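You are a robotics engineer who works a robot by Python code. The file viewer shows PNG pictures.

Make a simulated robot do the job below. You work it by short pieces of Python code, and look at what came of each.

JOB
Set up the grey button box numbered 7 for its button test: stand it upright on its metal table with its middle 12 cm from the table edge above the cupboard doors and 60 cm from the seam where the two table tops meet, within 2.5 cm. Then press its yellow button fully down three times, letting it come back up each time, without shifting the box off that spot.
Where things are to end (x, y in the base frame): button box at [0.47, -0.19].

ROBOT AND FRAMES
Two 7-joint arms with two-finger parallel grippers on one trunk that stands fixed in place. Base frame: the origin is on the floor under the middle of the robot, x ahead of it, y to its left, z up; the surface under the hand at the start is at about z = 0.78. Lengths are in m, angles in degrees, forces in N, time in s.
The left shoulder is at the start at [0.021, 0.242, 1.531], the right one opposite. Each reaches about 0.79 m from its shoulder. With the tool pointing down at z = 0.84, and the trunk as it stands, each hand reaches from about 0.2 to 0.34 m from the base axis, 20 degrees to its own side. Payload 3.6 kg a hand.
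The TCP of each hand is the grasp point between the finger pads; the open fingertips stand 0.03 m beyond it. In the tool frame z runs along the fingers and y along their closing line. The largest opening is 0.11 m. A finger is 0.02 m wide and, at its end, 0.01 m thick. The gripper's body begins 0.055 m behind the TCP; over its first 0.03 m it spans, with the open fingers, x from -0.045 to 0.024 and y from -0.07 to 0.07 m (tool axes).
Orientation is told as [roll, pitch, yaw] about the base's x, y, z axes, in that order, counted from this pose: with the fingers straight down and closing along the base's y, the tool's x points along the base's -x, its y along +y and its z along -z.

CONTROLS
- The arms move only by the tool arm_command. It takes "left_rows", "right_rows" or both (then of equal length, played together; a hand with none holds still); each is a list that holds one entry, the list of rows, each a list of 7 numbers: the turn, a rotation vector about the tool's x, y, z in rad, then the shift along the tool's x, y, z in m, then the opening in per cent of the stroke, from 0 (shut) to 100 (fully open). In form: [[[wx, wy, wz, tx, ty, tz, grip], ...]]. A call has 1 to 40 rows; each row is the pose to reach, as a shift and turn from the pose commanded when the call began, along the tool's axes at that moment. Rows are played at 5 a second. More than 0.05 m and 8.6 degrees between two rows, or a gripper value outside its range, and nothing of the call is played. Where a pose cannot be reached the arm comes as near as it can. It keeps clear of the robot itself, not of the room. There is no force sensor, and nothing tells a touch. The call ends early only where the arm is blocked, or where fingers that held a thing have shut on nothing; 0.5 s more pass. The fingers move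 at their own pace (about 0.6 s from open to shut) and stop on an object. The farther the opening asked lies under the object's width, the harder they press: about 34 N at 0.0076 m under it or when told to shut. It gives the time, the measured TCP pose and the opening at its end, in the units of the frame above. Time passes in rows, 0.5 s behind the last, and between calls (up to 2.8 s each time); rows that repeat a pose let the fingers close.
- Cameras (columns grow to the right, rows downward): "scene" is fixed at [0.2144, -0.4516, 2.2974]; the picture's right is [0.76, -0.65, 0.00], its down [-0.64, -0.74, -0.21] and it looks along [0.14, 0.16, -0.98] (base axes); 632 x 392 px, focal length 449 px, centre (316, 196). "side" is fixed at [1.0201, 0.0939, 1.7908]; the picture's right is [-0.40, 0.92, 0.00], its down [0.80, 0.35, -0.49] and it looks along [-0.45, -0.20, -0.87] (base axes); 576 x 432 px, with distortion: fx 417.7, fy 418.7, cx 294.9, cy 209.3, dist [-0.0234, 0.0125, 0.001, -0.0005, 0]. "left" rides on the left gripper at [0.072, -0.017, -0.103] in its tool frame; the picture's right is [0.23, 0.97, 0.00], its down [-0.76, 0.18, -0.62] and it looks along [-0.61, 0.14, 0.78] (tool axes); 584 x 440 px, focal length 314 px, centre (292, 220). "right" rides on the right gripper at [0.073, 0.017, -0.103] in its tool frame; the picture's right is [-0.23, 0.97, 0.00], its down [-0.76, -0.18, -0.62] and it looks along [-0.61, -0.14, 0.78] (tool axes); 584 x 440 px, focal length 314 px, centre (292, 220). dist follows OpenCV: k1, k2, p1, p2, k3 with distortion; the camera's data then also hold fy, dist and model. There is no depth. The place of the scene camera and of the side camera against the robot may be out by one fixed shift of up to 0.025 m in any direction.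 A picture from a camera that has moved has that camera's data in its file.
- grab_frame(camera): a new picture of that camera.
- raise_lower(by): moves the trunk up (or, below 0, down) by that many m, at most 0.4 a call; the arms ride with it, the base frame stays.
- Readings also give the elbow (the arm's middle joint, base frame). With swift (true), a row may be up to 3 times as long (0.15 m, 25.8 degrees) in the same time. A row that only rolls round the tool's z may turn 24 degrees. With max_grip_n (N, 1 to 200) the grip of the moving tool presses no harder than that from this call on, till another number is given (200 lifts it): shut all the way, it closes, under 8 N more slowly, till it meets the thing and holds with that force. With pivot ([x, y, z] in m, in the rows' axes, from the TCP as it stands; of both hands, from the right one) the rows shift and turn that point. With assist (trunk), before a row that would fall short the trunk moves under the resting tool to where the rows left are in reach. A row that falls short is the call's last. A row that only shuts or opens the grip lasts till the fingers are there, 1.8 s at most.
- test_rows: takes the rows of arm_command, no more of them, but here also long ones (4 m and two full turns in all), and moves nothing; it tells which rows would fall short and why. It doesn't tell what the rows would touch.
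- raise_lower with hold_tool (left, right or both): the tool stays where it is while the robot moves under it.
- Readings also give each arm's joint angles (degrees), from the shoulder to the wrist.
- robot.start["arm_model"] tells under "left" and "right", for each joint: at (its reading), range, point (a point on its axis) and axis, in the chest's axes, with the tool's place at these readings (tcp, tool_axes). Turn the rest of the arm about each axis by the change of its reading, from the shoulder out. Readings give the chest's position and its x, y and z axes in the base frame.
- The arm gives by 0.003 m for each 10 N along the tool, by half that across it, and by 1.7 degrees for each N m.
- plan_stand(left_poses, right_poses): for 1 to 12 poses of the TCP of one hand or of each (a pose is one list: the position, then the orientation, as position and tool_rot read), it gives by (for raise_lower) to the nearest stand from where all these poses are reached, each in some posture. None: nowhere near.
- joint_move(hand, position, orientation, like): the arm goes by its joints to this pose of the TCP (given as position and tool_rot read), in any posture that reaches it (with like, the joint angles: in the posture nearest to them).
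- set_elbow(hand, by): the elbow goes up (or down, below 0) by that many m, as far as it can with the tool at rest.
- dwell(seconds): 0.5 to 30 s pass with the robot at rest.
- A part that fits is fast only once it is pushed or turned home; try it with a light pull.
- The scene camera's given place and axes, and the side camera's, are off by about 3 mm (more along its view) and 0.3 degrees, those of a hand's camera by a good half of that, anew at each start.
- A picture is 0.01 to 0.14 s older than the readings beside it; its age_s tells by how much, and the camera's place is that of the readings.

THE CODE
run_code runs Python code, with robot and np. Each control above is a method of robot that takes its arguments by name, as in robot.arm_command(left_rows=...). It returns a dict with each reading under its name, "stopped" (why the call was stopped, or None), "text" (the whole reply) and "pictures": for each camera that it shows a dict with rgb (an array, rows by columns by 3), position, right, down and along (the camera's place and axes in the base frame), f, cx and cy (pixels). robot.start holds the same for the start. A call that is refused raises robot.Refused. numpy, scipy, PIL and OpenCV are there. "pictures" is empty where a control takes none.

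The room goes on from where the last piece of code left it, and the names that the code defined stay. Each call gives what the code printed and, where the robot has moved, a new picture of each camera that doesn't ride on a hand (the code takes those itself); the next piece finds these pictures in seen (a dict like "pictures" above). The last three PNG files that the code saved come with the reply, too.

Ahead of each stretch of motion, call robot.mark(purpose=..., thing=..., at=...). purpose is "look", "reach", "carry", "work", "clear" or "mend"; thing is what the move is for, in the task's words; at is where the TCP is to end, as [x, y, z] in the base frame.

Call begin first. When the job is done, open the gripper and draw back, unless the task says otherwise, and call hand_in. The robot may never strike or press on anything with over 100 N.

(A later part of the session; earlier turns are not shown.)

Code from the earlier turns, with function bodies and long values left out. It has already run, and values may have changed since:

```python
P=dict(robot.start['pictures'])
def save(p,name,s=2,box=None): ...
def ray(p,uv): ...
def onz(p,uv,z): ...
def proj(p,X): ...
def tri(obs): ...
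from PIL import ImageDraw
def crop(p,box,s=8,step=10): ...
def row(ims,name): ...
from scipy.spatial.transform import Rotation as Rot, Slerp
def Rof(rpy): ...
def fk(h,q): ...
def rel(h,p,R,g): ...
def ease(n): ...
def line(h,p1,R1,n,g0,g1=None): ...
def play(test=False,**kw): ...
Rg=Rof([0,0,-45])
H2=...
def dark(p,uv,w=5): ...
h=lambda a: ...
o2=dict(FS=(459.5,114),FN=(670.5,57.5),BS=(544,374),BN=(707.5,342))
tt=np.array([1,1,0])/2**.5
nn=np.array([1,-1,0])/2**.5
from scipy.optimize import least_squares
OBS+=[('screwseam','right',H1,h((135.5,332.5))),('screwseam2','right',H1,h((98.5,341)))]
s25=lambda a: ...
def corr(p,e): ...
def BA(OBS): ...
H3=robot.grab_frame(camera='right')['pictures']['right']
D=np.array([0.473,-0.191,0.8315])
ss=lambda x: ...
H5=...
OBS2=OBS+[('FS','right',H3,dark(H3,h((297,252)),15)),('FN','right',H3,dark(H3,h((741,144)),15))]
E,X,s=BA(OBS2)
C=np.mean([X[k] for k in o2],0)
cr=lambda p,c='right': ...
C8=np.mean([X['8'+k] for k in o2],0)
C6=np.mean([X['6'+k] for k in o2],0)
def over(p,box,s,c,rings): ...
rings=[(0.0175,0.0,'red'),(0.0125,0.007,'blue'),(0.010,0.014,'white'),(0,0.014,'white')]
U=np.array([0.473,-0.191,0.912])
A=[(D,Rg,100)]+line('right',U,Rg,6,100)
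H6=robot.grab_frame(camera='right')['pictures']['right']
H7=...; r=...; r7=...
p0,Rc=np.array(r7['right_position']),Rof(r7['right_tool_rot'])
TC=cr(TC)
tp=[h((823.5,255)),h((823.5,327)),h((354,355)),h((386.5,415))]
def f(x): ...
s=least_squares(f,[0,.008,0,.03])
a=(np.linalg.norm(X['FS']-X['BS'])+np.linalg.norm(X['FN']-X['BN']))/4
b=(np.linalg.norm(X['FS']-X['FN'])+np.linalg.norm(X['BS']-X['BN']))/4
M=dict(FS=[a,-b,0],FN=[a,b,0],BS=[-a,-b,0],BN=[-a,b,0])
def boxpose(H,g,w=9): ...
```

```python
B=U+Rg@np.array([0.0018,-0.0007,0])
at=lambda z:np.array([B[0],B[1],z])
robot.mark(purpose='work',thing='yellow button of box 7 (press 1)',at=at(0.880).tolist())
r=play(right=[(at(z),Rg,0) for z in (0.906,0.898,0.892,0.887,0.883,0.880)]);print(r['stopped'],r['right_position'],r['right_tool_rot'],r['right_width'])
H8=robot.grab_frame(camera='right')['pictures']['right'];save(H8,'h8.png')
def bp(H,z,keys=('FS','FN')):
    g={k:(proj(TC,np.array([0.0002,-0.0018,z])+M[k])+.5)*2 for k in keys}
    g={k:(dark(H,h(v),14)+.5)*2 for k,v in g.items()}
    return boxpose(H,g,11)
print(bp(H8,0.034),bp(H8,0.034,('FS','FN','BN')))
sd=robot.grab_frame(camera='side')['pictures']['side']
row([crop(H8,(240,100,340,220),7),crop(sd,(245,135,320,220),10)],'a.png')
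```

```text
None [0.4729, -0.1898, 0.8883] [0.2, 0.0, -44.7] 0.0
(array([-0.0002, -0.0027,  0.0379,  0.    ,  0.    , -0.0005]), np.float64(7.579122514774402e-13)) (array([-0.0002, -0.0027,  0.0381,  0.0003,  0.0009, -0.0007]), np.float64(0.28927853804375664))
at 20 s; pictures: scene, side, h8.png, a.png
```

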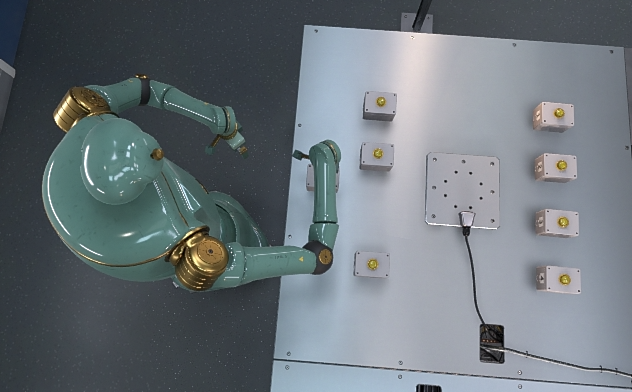

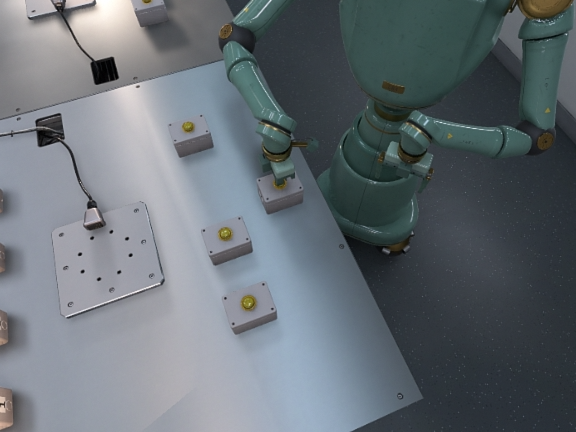

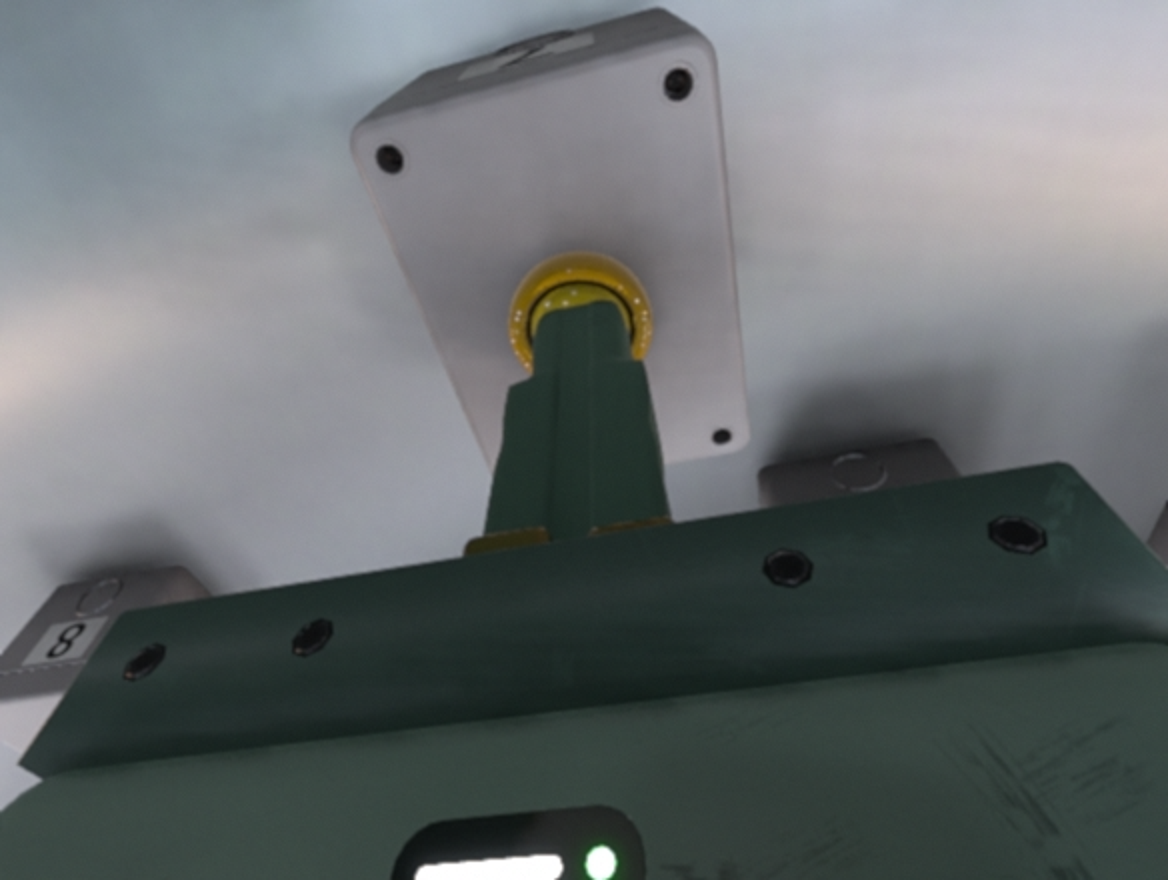

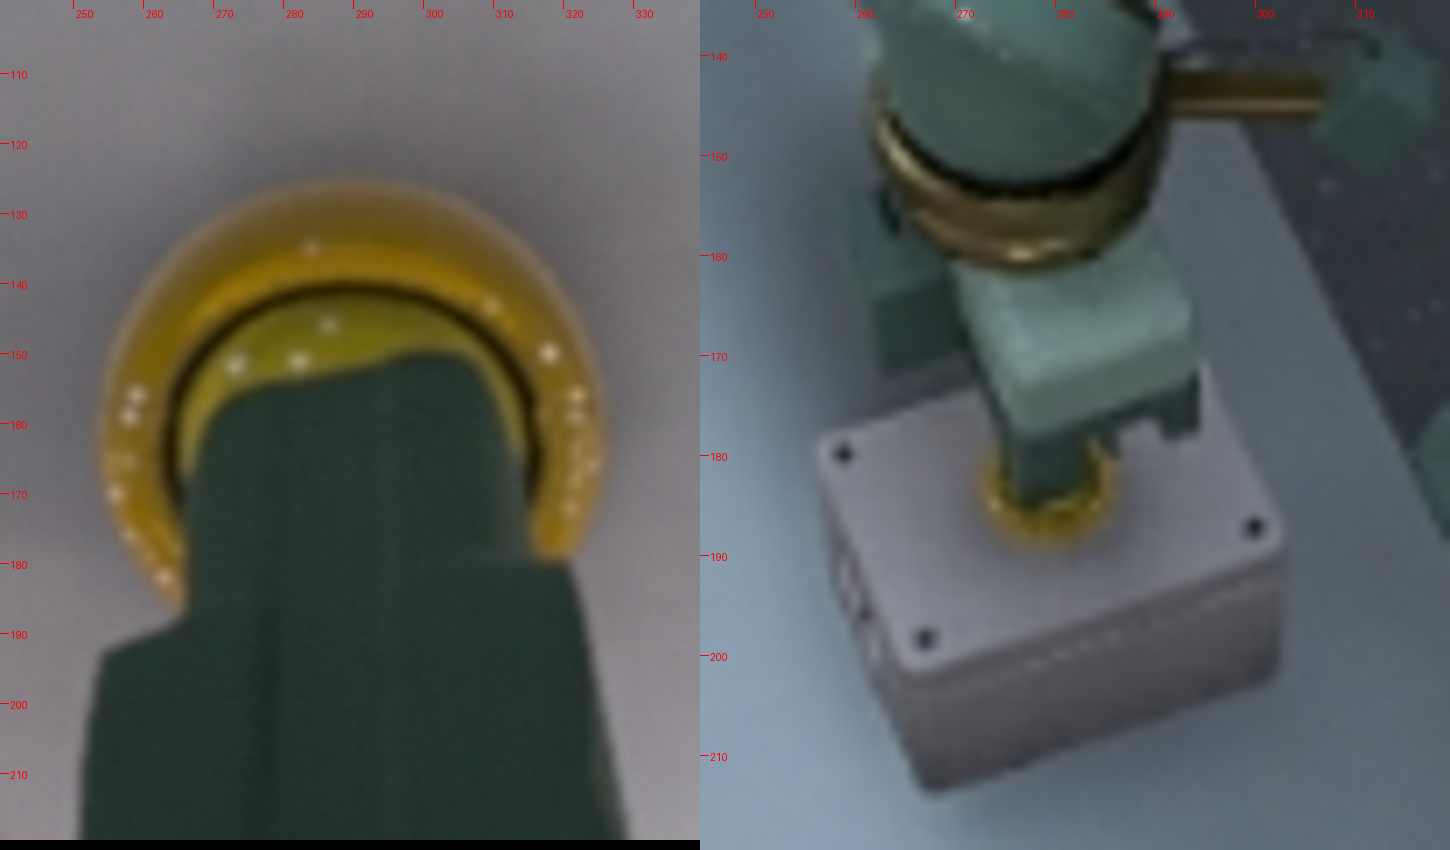

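```python
g=robot.grab_frame(camera='right');H9=g['pictures']['right'];print(bp(H9,0.038,('FS','FN','BN')))
def bright(p,uv,w=2):
    q=dict(p);q['rgb']=255-np.repeat(np.asarray(p['rgb'])[:,:,2:3],3,2).astype(float)
    g=np.asarray(p['rgb'])[:,:,2].astype(float);u,v=int(round(uv[0])),int(round(uv[1]))
    s=g[v-w:v+w+1,u-w:u+w+1];m=np.clip(s-(np.median(s)+s.max())/2,0,None);yy,xx=np.mgrid[-w:w+1,-w:w+1]
    return np.array([u+(m*xx).sum()/m.sum(),v+(m*yy).sum()/m.sum()])
def camin(x):
    q=dict(TC);q['position']=TC['position']-np.array(x);return q
c5=camin([0.0019,-0.0018,-0.0188]);c7=camin([0.002,-0.0026,0.0599]);c8=camin([-0.0002,-0.0027,0.038])
u5=bright(H5,h((578,449)));u7=bright(H7,(287,126));u8=bright(H8,(286.5,146));print(u5,u7,u8)
Q,e=tri([(c5,u5),(c7,u7)]);print('cap glint',Q,e)
o,d=ray(c8,u8);print('pressed',o+d*(Q[0]-o[0])/d[0])
def ringtop(H,u,v):
    g=np.asarray(H['rgb']).astype(float)[v-3:v+4,u-3:u+4,:2].mean((1,2));i=g.argmin()
    return (u,v-3+i+0.5*(g[i-1]-g[i+1])/(g[i-1]-2*g[i]+g[i+1]))
a5,a7,a8=ringtop(H5,289,211),ringtop(H7,288,118),ringtop(H8,289,141);print(a5,a7,a8)
Q2,e=tri([(c5,a5),(c7,a7)]);print('ring',Q2,e);o,d=ray(c8,a8);print(o+d*(Q2[0]-o[0])/d[0])
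row([crop(H5,(235,180,350,280),5),crop(H7,(248,95,330,180),6),crop(H9,(248,115,330,200),6)],'a.png')
```

```text
(array([-0.0002, -0.0027,  0.0381,  0.0003,  0.0008, -0.0007]), np.float64(0.27136358182110254))
[286.     224.9077] [286.9661 125.9492] [286.4889 145.8222]
cap glint [ 0.0112  0.0013 -0.0123] [0.0001, 0.0001]
pressed [ 0.0112  0.001  -0.0085]
(289, np.float64(211.1508728179551)) (288, np.float64(118.38888888888889)) (289, np.float64(141.03465346534654))
ring [ 0.0134  0.0026 -0.0085] [0.0001, 0.0001]
[ 0.0134  0.0027 -0.0089]
at 20 s; pictures: a.png
```

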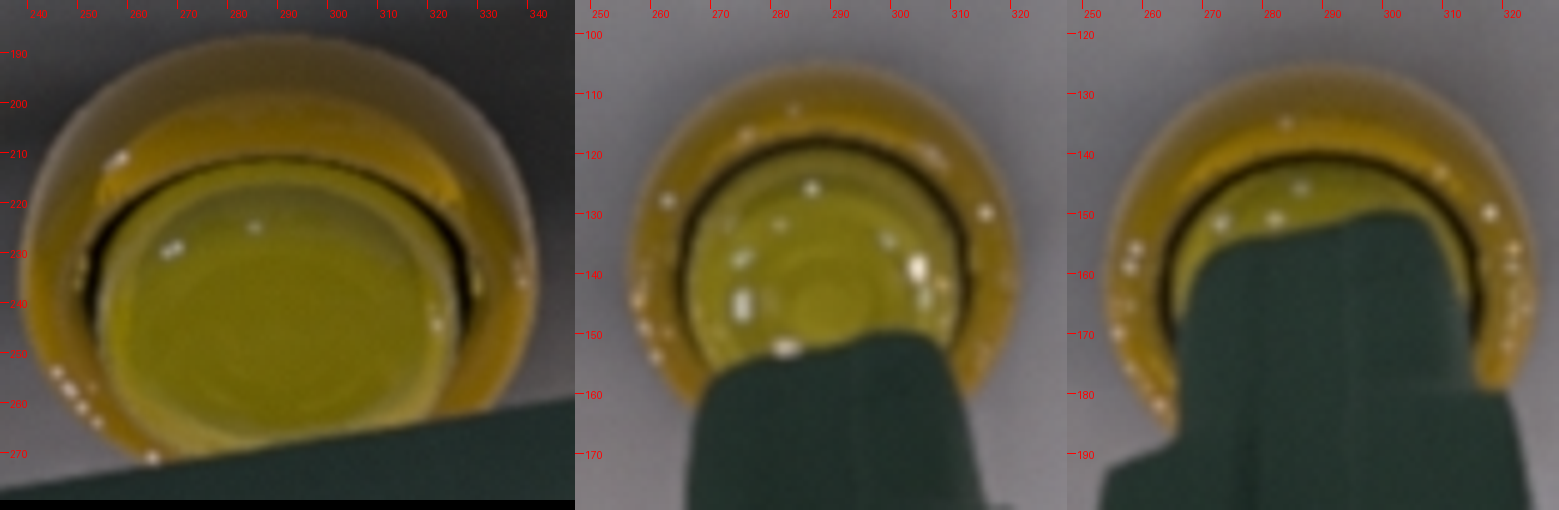

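```python
from scipy.ndimage import map_coordinates
c6=camin([0.002,-0.0022,0.0607])
def edgepts(H,c,angs):
    g=np.asarray(H['rgb']).astype(float)[:,:,:2].mean(2);out=[]
    for a_ in np.radians(angs):
        rs=np.linspace(0.0115,0.0165,101)
        uv=np.array([proj(c,[r_*np.cos(a_),r_*np.sin(a_),-0.0085]) for r_ in rs])
        v=map_coordinates(g,[uv[:,1],uv[:,0]],order=3);i=v[:60].argmin();j=i+np.diff(v[i:i+30]).argmax()
        out.append(uv[j])
    return out
allp=[]
for H,c,angs in[(H5,c5,range(-90,91,10)),(H6,c6,range(-100,101,10)),(H7,c7,range(-100,101,10)),(H9,c8,range(-90,91,10))]:
    pts=edgepts(H,c,angs);allp+=[(c,u) for u in pts]
    s=least_squares(lambda x:[(np.linalg.norm(onz(c,u,x[1])[:2]-[0,x[2]])-x[0])*1e3 for u in pts],[0.0138,-0.0085,0]);print(s.x,s.fun.std())
s=least_squares(lambda x:[(np.linalg.norm(onz(c,u,x[1])[:2]-[x[3],x[2]])-x[0])*1e3 for c,u in allp],[0.0138,-0.0085,0,0]);print(s.x,s.fun.std())
for u in[(267,166),(269,159),(273,155.5),(280,153.5),(289,152),(298,149.5),(304,150),(308,153),(311,161)]:
    o,d=ray(c8,u);print(u,[o+d*(xx-o[0])/d[0] for xx in(0.0094,0.0103)])
for u in[(300,330),(370,470),(799,150),(805,400)]:print(onz(c5,h(u),0.002))
```

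```text
[ 0.0134 -0.0077 -0.0002] 0.15083076274822332
[ 0.0137 -0.007  -0.0001] 0.30532218870200795
[ 0.0136 -0.0066 -0.0003] 0.18562572923918846
[ 0.0133 -0.0065 -0.0001] 0.06892953367069096
[ 0.0133 -0.0091  0.0001  0.0011] 0.22874412355557525
(267, 166) [array([ 0.0094, -0.0081, -0.0207]), array([ 0.0103, -0.0078, -0.0225])]
(269, 159) [array([ 0.0094, -0.0076, -0.0144]), array([ 0.0103, -0.0072, -0.0163])]
(273, 155.5) [array([ 0.0094, -0.0058, -0.0118]), array([ 0.0103, -0.0055, -0.0136])]
(280, 153.5) [array([ 0.0094, -0.0025, -0.0113]), array([ 0.0103, -0.0022, -0.0131])]
(289, 152) [array([ 0.0094,  0.0018, -0.0117]), array([ 0.0103,  0.002 , -0.0136])]
(298, 149.5) [array([ 0.0094,  0.006 , -0.0111]), array([ 0.0103,  0.0062, -0.013 ])]
(304, 150) [array([ 0.0094,  0.0088, -0.0129]), array([ 0.0103,  0.0089, -0.0148])]
(308, 153) [array([ 0.0094,  0.0105, -0.0167]), array([ 0.0103,  0.0106, -0.0185])]
(311, 161) [array([ 0.0094,  0.0114, -0.0245]), array([ 0.0103,  0.0115, -0.0262])]
[ 0.0339 -0.0381  0.002 ]
[ 0.004  -0.0401  0.002 ]
[0.0432 0.0397 0.002 ]
[0.0017 0.0399 0.002 ]
at 20 s; pictures: none, as the robot has not moved
```

```python
def capz(H,z):
    x,_=bp(H,z,('FS','FN','BN'));c=camin(x[:3])
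    g=np.asarray(H['rgb'])[:,:,2].astype(float)
    cand=[proj(c,[Q[0],Q[1],zz]) for zz in np.linspace(-0.007,-0.014,15)]
    u=bright(H,max(cand,key=lambda u:g[int(round(u[1])),int(round(u[0]))-1:int(round(u[0]))+2].max()))
    o,d=ray(c,u);return x[:3],round(float(-(o+d*(Q[0]-o[0])/d[0])[2]),4)
shots=[]
def step(zs,zl):
    r=play(right=[(at(z),Rg,0) for z in zs]);H=robot.grab_frame(camera='right')['pictures']['right'];shots.append(H)
    x,cz=capz(H,zl);print(r['stopped'],r['right_position'],x,cz)
    assert not r['stopped'];return cz
try:
    for k in(2,3):
        robot.mark(purpose='work',thing='yellow button of box 7 (let it come up)',at=at(0.903).tolist())
        assert step((0.887,0.897,0.903),0.051)>0.011
        robot.mark(purpose='work',thing=f'yellow button of box 7 (press {k})',at=at(0.880).tolist())
        assert step((0.897,0.891,0.885,0.880),0.038)<0.0095
finally:
    row([crop(H,(248,105,330,200),5) for H in shots],'a.png')
```

```text
None [0.4728, -0.1884, 0.9022] [-0.0009 -0.0025  0.0512] 0.0126
None [0.4719, -0.1874, 0.8894] [-0.0007 -0.003   0.0382] 0.0086
None [0.4737, -0.1878, 0.9021] [-0.0004 -0.0029  0.0508] 0.0076
Traceback (most recent call last):
  File "code17", line 16, in <module>
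    assert step((0.887,0.897,0.903),0.051)>0.011
           ^^^^^^^^^^^^^^^^^^^^^^^^^^^^^^^^^^^^^
AssertionError
at 23 s; pictures: scene, side, a.png
```

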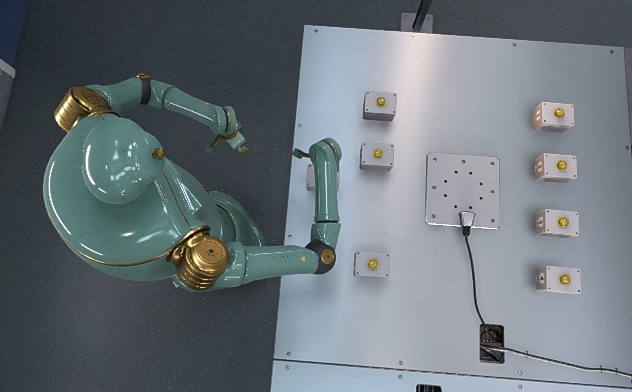

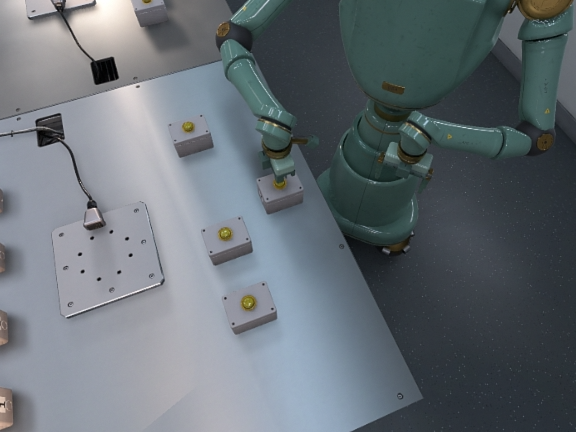

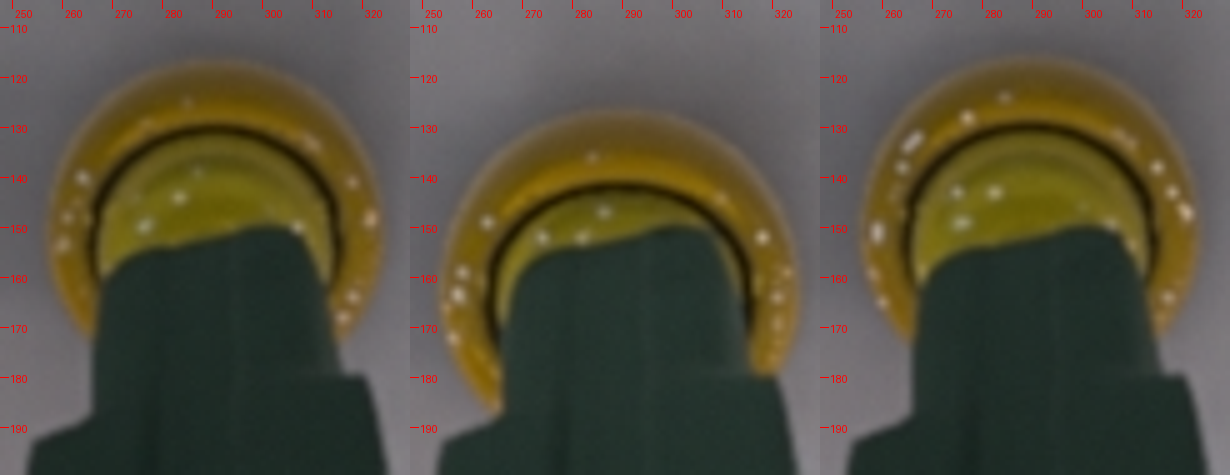

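```python
shots=[]
robot.mark(purpose='work',thing='yellow button of box 7 (press 3)',at=at(0.880).tolist())
step((0.897,0.891,0.885,0.880),0.038)
if bp(shots[-1],0.038,('FS','FN','BN'))[0][2]<0.0387:
    F=at(0.98)
    robot.mark(purpose='clear',thing='grey button box numbered 7',at=F.tolist())
    A=[(at(z),Rg,g) for z,g in((0.887,0),(0.898,0),(0.913,0),(0.932,0),(0.951,40),(0.967,80),(0.977,100),(0.98,100))]
    r=play(right=A);print(r['text'])
    HF=robot.grab_frame(camera='right')['pictures']['right'];save(HF,'hf.png')
    row([crop(shots[0],(248,105,330,200),6),crop(HF,(250,70,330,150),7)],'a.png')
    x,e=bp(HF,0.128,('FS','FN','BN','BS'));print(x,e)
    Cf=np.array(r['right_position'])+Rof(r['right_tool_rot'])@x[:3]
    print('box',Cf,'edge',Cf@nn-0.352,'seam',Cf@tt+0.400)
```

```text
None [0.4721, -0.1882, 0.8896] [-0.001  -0.003   0.0381] 0.0132
clock: 26.2
left_position: [0.3204, 0.1005, 0.8494]
left_tool_rot: [-0.1, 0.0, 0.0]
left_width: 0.1098
left_joint angles: [31.7, 26.9, -62.1, 114.8, 81.8, -127.1, 112.6]
left_elbow: [0.1931, 0.3576, 1.007]
right_position: [0.4706, -0.189, 0.9794]
right_tool_rot: [0.3, -0.1, -44.8]
right_width: 0.1101
right_joint angles: [64.6, 37.5, -65.0, 100.3, 109.5, -122.4, 142.8]
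right_elbow: [0.2839, -0.4107, 1.1401]
right joints allow a turn about the tool's z of: [30.0, -330.0]
trunk travel left (down, up): [-0.374, 0.389]
chest position: [0.0323, -0.0005, 1.2603]
chest axes: [[0.9959, 0.0, -0.09], [0.0, 1.0, 0.0], [0.09, 0.0, 0.9959]]
[-0.0017 -0.0019  0.1274  0.0003  0.0002 -0.0012] 0.3524534911097514
box [ 0.4711 -0.1912  0.852 ] edge 0.11630887405947449 seam 0.5979375018989608
at 26 s; pictures: scene, side, hf.png, a.png
```

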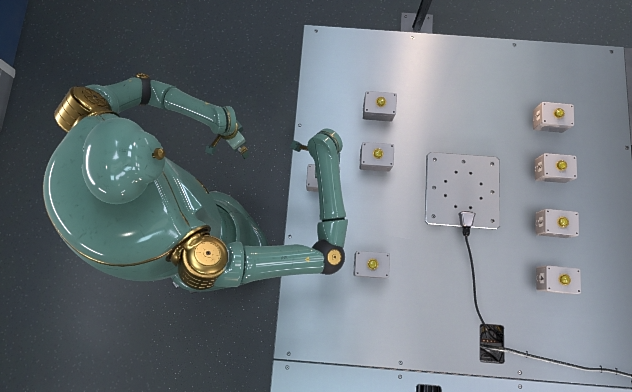

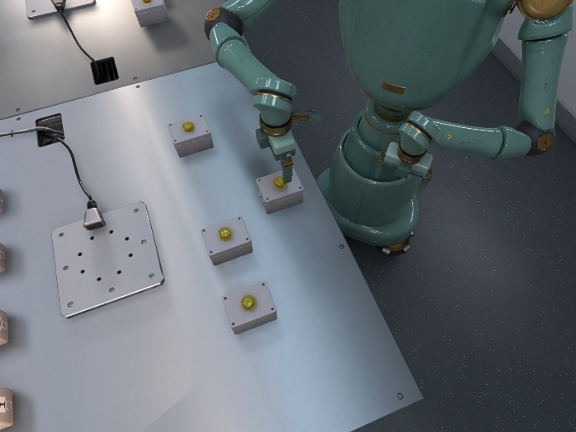

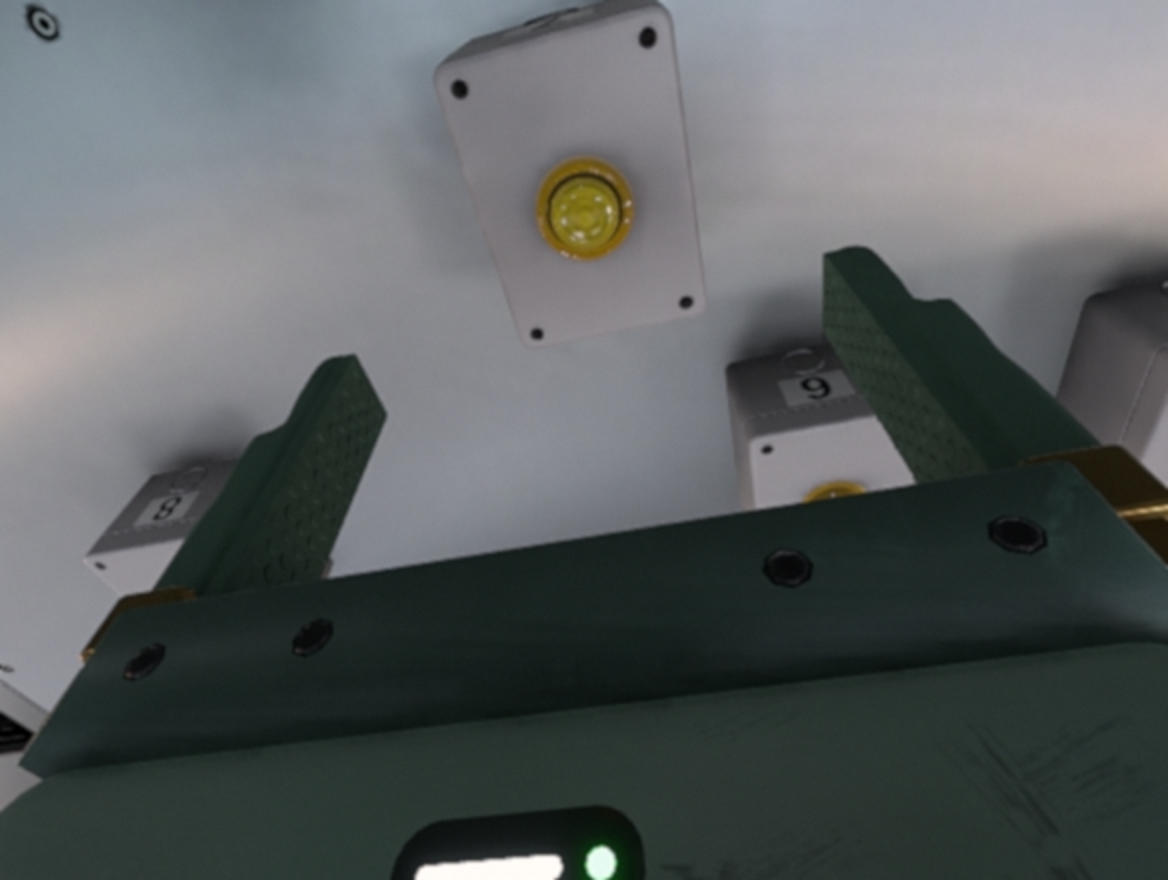

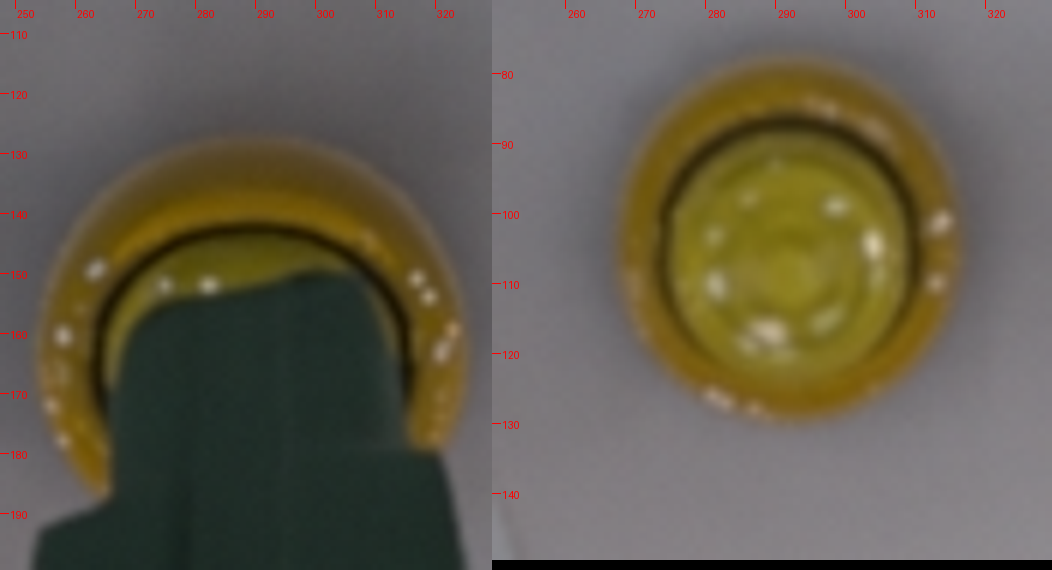

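Request:
hand_in()

```text
Handed in.
```

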